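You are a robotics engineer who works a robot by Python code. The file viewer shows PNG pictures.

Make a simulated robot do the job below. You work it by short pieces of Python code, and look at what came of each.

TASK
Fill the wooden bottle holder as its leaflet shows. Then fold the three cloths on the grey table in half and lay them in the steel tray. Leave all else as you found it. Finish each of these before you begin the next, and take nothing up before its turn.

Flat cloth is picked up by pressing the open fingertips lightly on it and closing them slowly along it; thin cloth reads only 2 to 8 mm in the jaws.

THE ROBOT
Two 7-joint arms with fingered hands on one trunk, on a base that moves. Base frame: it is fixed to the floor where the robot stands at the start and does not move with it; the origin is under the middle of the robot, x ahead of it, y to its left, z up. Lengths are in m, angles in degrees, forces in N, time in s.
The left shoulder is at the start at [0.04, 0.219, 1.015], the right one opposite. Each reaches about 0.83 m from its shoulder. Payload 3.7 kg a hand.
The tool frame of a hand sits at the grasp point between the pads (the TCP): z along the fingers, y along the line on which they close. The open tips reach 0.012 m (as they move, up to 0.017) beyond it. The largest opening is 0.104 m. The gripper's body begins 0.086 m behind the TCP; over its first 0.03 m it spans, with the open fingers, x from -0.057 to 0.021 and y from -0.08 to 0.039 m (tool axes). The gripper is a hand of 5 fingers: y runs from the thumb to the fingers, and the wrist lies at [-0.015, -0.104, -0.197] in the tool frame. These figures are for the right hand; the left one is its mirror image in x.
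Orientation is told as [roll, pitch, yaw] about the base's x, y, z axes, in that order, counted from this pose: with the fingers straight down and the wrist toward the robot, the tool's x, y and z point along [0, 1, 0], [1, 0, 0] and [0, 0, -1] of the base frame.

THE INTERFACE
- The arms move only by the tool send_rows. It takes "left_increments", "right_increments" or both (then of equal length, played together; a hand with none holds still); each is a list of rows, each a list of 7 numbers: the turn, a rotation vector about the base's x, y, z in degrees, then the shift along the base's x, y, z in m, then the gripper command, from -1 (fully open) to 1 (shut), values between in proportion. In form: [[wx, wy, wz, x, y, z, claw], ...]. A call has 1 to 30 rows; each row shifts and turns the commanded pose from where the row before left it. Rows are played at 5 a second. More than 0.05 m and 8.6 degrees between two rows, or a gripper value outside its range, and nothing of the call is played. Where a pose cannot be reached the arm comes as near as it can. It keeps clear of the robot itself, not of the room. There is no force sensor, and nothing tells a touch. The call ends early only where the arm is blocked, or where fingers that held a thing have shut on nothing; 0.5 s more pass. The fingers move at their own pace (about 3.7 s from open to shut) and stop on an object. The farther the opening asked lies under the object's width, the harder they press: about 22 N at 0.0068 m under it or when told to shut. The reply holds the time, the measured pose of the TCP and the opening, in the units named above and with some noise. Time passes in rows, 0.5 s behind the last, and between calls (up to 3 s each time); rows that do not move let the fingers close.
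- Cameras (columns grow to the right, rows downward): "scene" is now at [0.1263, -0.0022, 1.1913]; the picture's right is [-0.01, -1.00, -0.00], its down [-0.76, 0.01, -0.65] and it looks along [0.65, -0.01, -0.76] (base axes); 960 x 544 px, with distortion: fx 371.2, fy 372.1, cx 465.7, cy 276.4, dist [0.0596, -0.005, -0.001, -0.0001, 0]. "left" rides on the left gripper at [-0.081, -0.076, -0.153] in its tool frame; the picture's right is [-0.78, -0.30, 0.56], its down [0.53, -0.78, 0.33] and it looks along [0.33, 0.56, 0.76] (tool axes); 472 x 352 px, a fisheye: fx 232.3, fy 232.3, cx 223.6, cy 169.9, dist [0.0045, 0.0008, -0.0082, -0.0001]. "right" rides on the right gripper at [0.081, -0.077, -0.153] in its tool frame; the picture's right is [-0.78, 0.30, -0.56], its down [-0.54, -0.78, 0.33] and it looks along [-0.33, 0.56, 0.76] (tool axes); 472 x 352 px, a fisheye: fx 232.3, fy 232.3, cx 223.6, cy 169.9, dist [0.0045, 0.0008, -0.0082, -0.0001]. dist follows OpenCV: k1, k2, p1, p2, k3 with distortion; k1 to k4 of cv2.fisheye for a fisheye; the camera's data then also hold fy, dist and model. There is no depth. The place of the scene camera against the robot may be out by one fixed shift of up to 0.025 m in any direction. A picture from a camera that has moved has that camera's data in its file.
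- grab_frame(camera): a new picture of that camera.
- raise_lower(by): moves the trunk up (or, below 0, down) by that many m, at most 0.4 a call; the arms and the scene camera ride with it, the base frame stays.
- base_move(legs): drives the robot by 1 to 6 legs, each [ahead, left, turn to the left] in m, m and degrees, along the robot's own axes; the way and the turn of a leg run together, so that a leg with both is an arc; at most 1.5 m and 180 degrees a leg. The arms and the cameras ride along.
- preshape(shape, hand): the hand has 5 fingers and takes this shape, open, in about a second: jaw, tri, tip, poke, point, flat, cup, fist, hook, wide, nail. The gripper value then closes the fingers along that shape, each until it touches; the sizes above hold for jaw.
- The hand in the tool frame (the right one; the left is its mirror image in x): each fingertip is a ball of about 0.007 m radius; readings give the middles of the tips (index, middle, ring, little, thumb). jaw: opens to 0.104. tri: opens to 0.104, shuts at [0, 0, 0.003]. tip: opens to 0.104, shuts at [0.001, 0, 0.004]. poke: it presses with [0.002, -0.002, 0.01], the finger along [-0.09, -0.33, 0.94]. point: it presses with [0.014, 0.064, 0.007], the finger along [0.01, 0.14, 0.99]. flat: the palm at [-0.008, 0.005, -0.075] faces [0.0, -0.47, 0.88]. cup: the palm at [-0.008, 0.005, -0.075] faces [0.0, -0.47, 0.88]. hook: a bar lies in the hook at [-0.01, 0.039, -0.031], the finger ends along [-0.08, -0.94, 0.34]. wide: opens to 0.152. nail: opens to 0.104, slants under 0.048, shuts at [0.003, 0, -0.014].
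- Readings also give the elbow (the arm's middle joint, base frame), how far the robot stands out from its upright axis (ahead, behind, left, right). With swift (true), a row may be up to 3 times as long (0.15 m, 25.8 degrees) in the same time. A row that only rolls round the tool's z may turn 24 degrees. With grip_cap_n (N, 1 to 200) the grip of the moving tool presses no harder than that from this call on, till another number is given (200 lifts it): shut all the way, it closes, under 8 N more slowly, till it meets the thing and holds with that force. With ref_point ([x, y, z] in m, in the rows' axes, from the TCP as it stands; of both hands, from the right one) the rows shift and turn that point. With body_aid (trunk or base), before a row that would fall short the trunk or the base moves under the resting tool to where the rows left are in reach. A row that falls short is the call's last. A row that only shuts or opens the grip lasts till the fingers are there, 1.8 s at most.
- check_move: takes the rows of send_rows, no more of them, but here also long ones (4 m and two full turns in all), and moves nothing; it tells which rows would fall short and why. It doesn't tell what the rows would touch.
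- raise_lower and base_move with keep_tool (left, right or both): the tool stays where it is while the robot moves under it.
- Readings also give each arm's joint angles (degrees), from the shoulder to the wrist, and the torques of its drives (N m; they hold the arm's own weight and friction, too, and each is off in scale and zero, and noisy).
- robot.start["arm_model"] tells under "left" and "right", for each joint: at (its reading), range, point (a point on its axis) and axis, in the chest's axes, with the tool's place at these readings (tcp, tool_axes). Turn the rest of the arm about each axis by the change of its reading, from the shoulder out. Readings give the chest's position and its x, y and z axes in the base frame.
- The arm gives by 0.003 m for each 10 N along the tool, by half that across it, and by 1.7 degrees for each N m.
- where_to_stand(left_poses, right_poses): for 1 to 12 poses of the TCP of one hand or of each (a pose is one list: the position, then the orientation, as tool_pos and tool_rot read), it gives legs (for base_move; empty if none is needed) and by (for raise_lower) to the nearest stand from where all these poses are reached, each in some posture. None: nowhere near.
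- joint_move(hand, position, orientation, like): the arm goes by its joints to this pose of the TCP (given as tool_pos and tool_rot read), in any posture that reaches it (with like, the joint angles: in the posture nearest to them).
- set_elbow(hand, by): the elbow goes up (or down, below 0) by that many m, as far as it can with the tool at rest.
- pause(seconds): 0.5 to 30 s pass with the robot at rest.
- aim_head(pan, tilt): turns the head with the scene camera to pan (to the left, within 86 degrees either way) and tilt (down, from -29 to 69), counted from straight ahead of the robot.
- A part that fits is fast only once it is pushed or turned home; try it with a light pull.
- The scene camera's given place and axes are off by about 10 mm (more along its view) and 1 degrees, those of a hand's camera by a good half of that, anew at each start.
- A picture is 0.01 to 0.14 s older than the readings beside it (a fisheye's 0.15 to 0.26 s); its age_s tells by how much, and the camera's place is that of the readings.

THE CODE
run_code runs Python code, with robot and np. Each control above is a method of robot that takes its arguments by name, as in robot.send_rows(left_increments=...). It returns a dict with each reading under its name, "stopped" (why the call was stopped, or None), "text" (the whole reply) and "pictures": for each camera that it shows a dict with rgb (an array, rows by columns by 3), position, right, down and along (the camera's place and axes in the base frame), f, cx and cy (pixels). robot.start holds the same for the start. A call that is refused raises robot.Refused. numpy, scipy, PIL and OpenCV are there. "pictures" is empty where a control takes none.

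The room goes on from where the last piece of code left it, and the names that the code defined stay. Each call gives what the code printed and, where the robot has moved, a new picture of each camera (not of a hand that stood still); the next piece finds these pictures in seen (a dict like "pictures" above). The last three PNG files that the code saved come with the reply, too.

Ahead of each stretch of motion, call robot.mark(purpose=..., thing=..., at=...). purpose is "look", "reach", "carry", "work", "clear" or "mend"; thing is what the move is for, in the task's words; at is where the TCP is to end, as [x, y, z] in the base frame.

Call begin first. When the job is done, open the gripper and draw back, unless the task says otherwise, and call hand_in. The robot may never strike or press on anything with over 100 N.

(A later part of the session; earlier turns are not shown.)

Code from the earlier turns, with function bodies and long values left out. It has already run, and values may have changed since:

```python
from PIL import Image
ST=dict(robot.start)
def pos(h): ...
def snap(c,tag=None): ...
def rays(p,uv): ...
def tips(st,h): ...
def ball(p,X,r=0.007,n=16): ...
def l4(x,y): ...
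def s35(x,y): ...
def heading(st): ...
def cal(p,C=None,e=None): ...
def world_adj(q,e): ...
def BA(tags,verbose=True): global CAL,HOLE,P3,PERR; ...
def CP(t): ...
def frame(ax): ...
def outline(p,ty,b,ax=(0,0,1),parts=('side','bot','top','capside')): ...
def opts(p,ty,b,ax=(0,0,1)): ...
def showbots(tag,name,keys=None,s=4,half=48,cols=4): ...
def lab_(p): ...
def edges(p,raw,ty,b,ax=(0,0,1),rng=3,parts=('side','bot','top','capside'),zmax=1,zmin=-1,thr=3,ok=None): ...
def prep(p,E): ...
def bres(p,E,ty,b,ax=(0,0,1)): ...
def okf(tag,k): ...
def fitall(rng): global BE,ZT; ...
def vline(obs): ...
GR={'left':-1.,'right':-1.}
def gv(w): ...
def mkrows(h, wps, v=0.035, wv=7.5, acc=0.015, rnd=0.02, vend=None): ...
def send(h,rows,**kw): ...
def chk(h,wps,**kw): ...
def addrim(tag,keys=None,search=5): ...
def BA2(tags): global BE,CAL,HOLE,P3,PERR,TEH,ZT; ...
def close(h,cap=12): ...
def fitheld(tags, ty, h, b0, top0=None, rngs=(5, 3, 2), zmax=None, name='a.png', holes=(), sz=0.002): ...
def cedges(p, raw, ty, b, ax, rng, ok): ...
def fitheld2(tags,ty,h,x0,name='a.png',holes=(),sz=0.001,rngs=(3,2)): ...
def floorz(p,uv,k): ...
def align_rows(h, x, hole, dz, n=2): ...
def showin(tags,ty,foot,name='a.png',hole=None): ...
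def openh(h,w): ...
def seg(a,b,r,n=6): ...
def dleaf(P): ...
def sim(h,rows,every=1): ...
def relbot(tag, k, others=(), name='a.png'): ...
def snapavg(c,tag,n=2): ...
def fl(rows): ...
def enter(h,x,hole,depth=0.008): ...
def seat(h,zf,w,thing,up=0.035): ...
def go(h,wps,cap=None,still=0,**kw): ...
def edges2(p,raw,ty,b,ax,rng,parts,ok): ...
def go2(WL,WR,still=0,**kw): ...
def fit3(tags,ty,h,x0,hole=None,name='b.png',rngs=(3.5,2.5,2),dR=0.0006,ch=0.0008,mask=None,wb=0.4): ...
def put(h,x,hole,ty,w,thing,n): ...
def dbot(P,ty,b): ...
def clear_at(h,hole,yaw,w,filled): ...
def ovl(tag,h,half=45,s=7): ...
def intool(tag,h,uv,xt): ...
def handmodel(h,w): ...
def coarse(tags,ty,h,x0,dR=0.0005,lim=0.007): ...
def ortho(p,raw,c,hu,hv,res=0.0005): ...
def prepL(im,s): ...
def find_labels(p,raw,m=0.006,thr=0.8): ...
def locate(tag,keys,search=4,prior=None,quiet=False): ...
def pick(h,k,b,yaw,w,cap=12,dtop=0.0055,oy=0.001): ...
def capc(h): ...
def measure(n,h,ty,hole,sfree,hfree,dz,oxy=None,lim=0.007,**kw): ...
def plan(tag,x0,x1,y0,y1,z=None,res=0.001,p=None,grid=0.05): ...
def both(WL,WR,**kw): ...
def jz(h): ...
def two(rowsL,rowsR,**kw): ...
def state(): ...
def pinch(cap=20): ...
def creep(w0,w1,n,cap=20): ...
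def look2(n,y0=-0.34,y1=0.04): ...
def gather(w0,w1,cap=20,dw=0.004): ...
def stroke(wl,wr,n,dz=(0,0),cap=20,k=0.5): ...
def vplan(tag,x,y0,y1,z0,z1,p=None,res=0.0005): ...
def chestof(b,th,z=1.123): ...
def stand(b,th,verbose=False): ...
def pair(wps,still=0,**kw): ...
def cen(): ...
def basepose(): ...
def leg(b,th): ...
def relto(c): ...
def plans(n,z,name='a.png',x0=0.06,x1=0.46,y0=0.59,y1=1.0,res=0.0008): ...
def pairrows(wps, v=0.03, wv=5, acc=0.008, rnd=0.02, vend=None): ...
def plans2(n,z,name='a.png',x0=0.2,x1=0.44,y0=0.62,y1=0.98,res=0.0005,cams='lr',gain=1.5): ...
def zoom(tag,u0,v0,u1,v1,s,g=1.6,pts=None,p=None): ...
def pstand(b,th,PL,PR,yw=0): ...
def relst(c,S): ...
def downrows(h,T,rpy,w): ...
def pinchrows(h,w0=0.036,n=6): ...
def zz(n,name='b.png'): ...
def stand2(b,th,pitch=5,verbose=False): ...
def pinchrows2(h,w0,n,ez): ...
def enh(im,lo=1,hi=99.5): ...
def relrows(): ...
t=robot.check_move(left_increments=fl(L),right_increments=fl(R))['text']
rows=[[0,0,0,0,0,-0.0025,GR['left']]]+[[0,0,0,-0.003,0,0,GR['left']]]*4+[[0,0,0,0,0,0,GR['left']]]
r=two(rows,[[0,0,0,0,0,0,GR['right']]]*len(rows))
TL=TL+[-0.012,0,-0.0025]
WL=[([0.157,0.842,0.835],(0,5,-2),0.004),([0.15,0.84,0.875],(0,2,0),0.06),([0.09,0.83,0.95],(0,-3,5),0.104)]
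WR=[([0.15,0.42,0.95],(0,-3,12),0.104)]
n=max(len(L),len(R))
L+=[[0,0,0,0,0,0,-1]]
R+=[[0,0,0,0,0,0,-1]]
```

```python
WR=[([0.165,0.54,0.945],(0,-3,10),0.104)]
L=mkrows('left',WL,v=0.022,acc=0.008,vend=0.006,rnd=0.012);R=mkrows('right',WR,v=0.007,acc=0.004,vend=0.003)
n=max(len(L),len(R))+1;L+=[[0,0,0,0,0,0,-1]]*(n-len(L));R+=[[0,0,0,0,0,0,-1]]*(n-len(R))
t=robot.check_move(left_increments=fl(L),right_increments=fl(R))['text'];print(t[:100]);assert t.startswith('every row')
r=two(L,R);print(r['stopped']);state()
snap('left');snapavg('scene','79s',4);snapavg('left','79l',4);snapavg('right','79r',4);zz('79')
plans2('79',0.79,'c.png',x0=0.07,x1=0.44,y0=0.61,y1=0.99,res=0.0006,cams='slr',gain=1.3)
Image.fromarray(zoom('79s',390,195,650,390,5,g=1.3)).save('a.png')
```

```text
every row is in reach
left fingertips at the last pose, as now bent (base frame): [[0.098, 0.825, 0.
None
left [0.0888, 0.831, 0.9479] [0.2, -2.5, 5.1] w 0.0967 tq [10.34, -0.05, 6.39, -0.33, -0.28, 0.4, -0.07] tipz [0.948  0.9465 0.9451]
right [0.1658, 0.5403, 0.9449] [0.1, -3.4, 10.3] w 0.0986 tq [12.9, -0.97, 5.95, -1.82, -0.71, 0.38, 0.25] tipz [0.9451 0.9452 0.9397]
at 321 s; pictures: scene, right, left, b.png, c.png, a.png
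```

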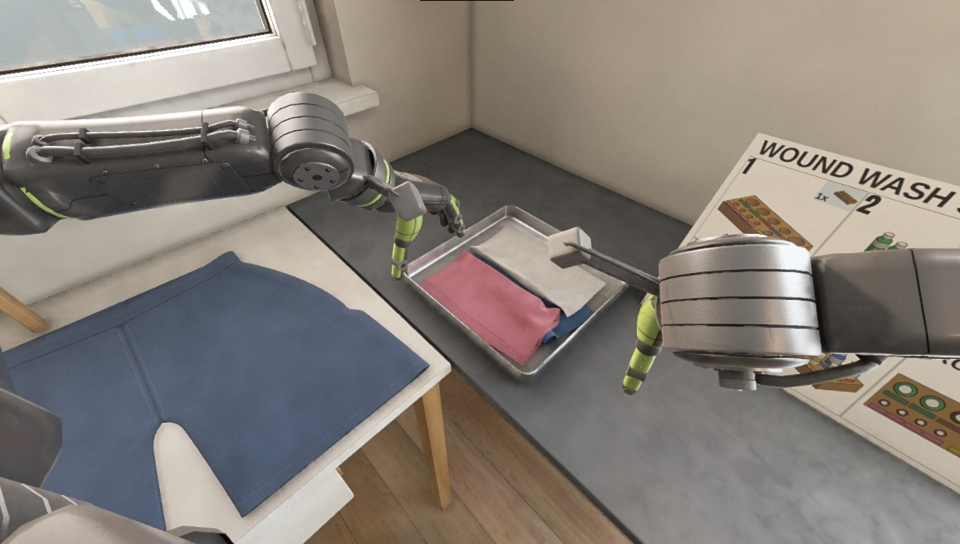

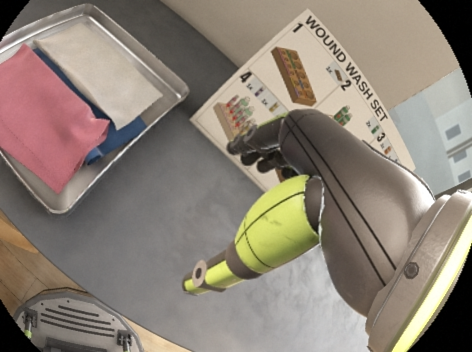

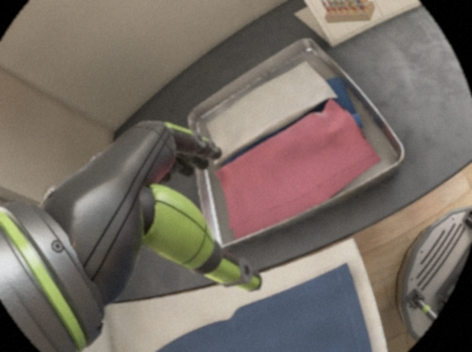

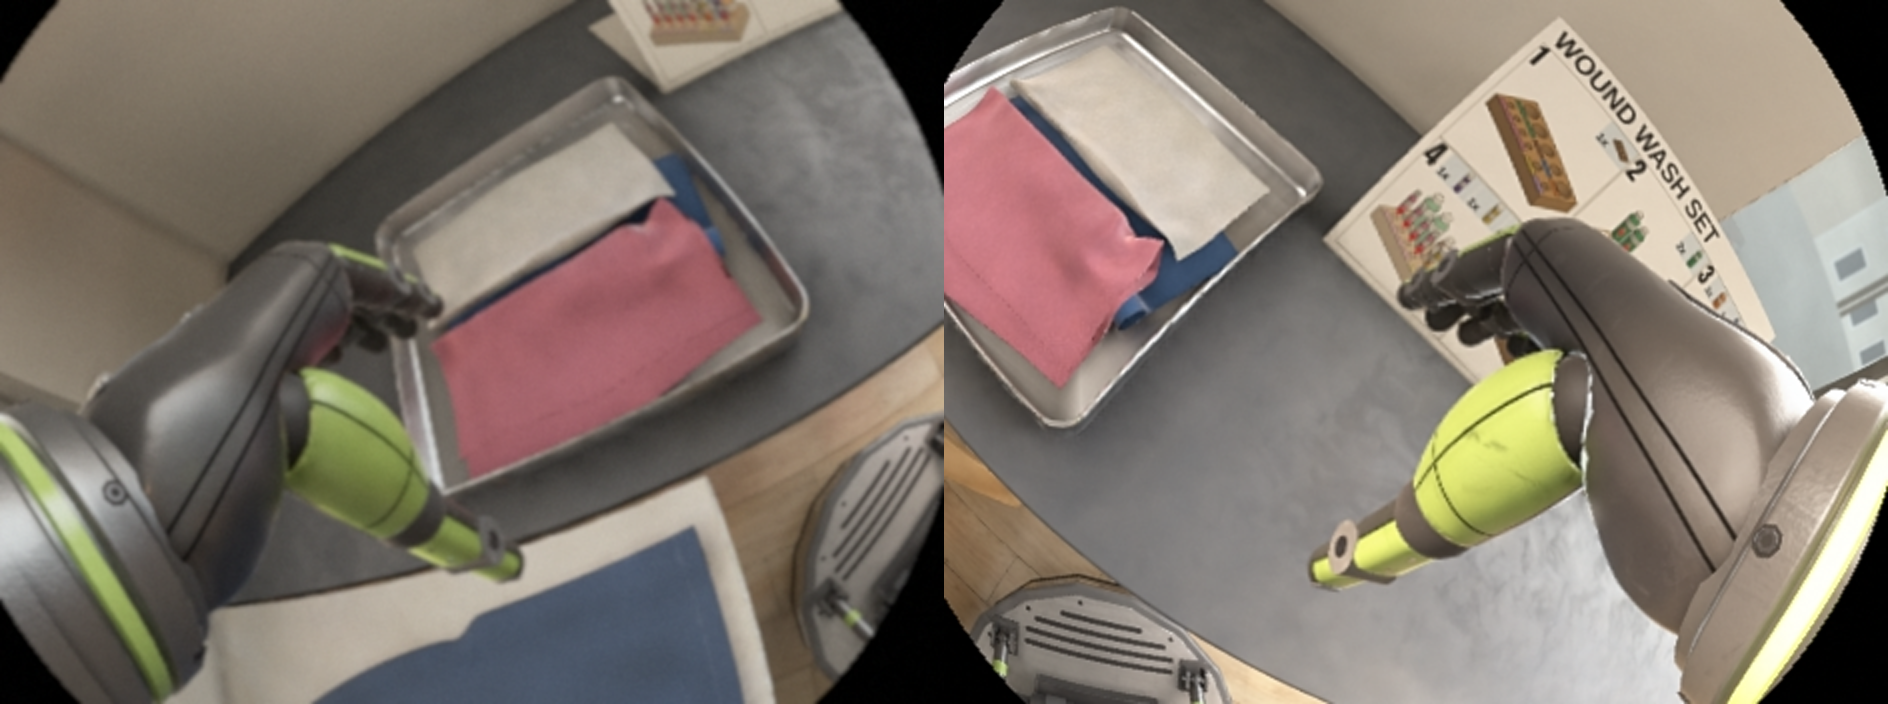

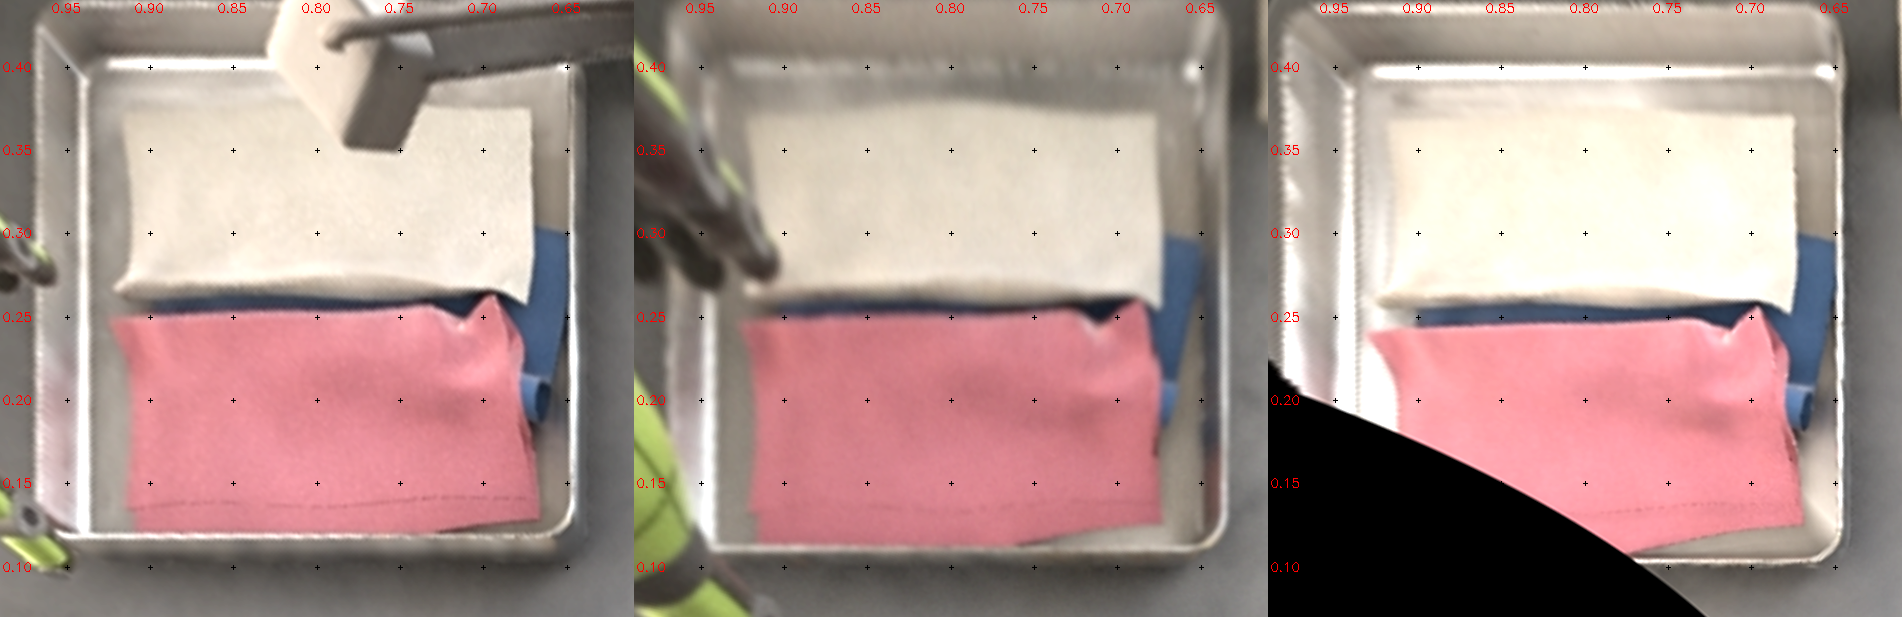

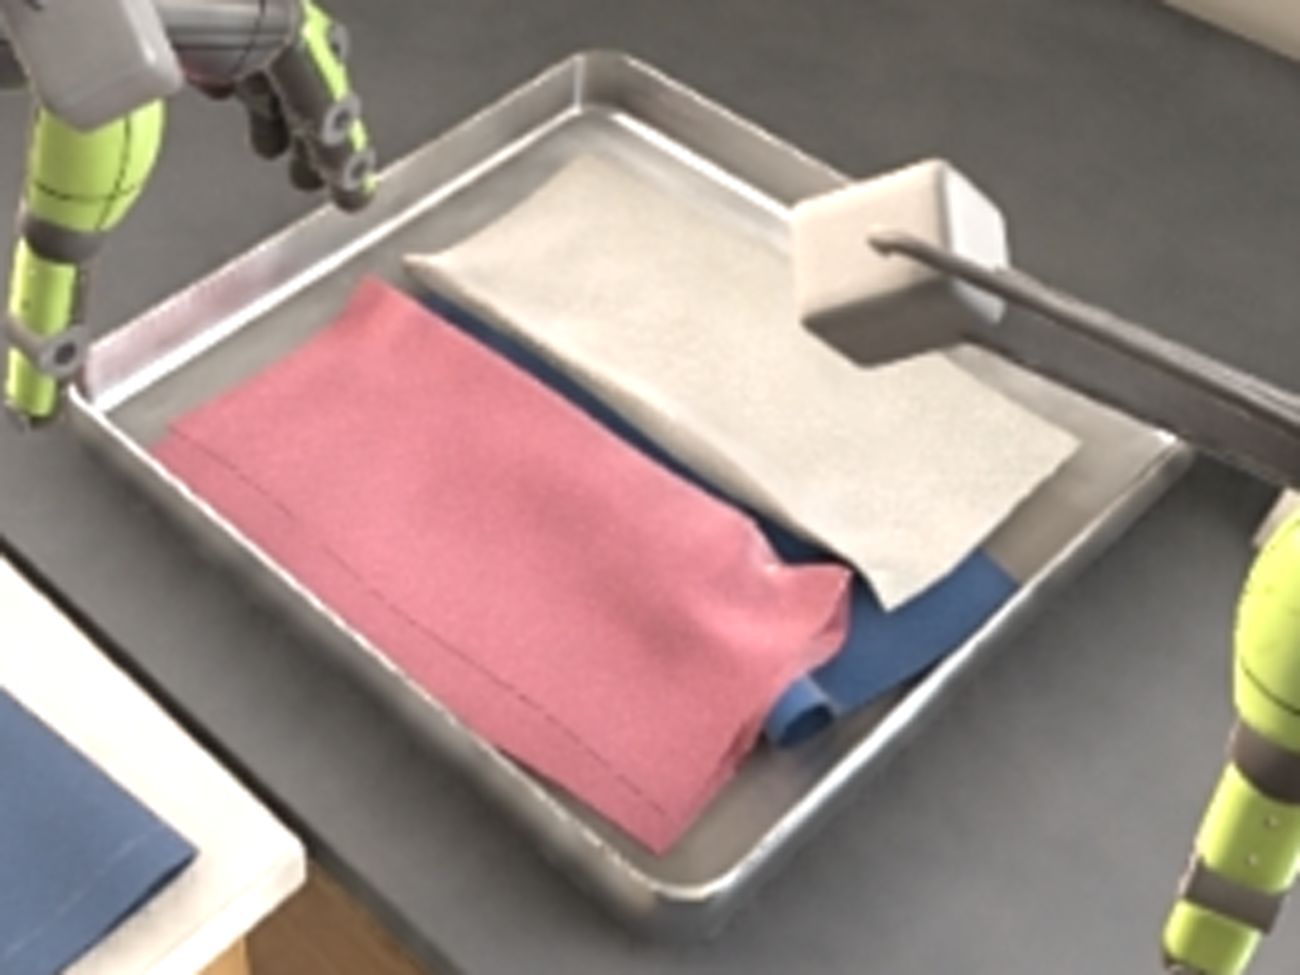

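```python
a=zoom('71s',610,195,860,365,4,g=1.0);b=zoom('56s',680,265,830,365,6,g=1.1)
H=max(a.shape[0],b.shape[0]);pad=lambda m:np.pad(m,((0,H-m.shape[0]),(0,0),(0,0)))
Image.fromarray(np.hstack([pad(a),pad(b)])).save('a.png')
Image.fromarray(zoom('73s',610,235,860,365,4,g=1.0)).save('b.png')
```

```text
at 321 s; pictures: a.png, b.png
```

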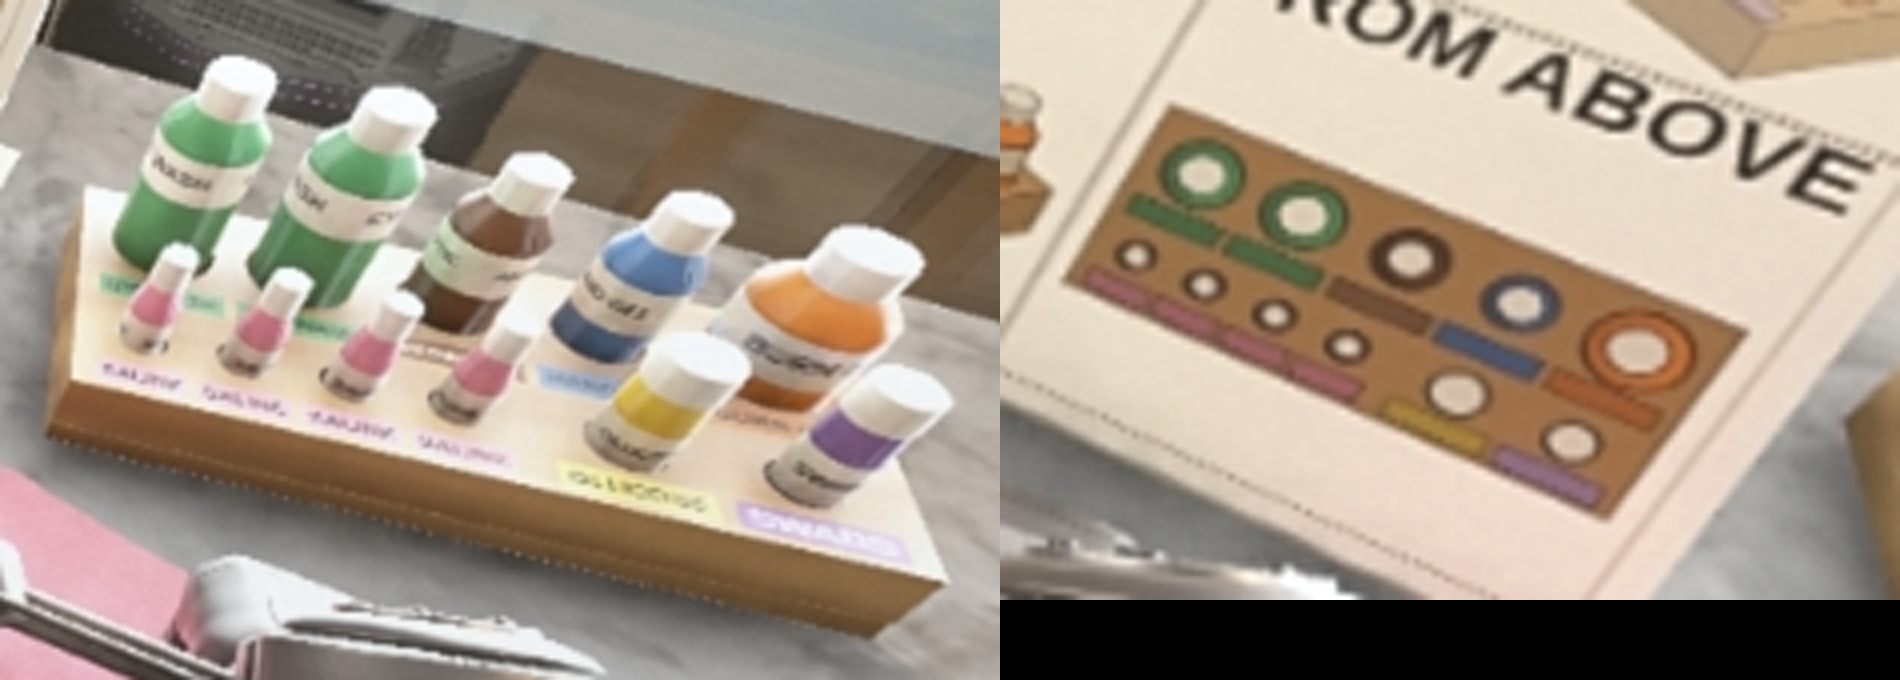

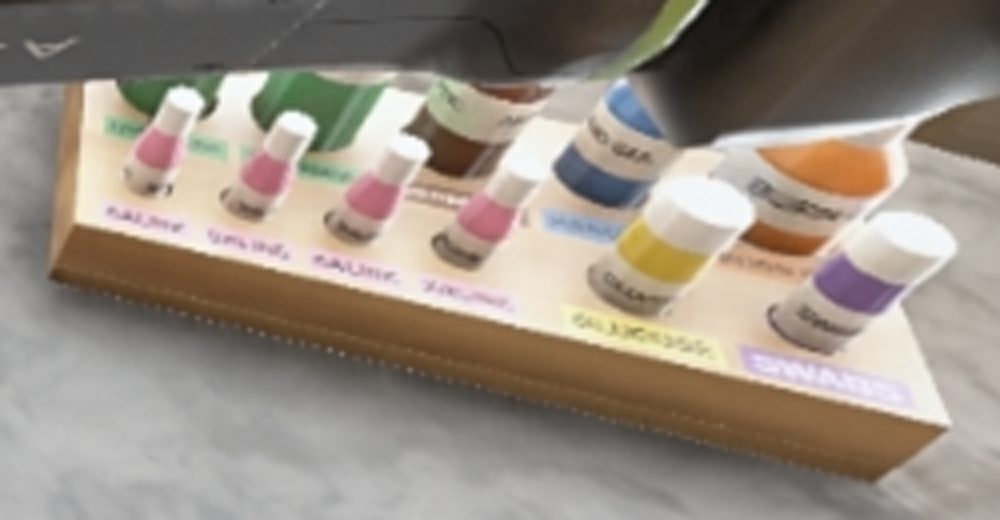

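Request:
hand_in()

```text
Handed in.
```

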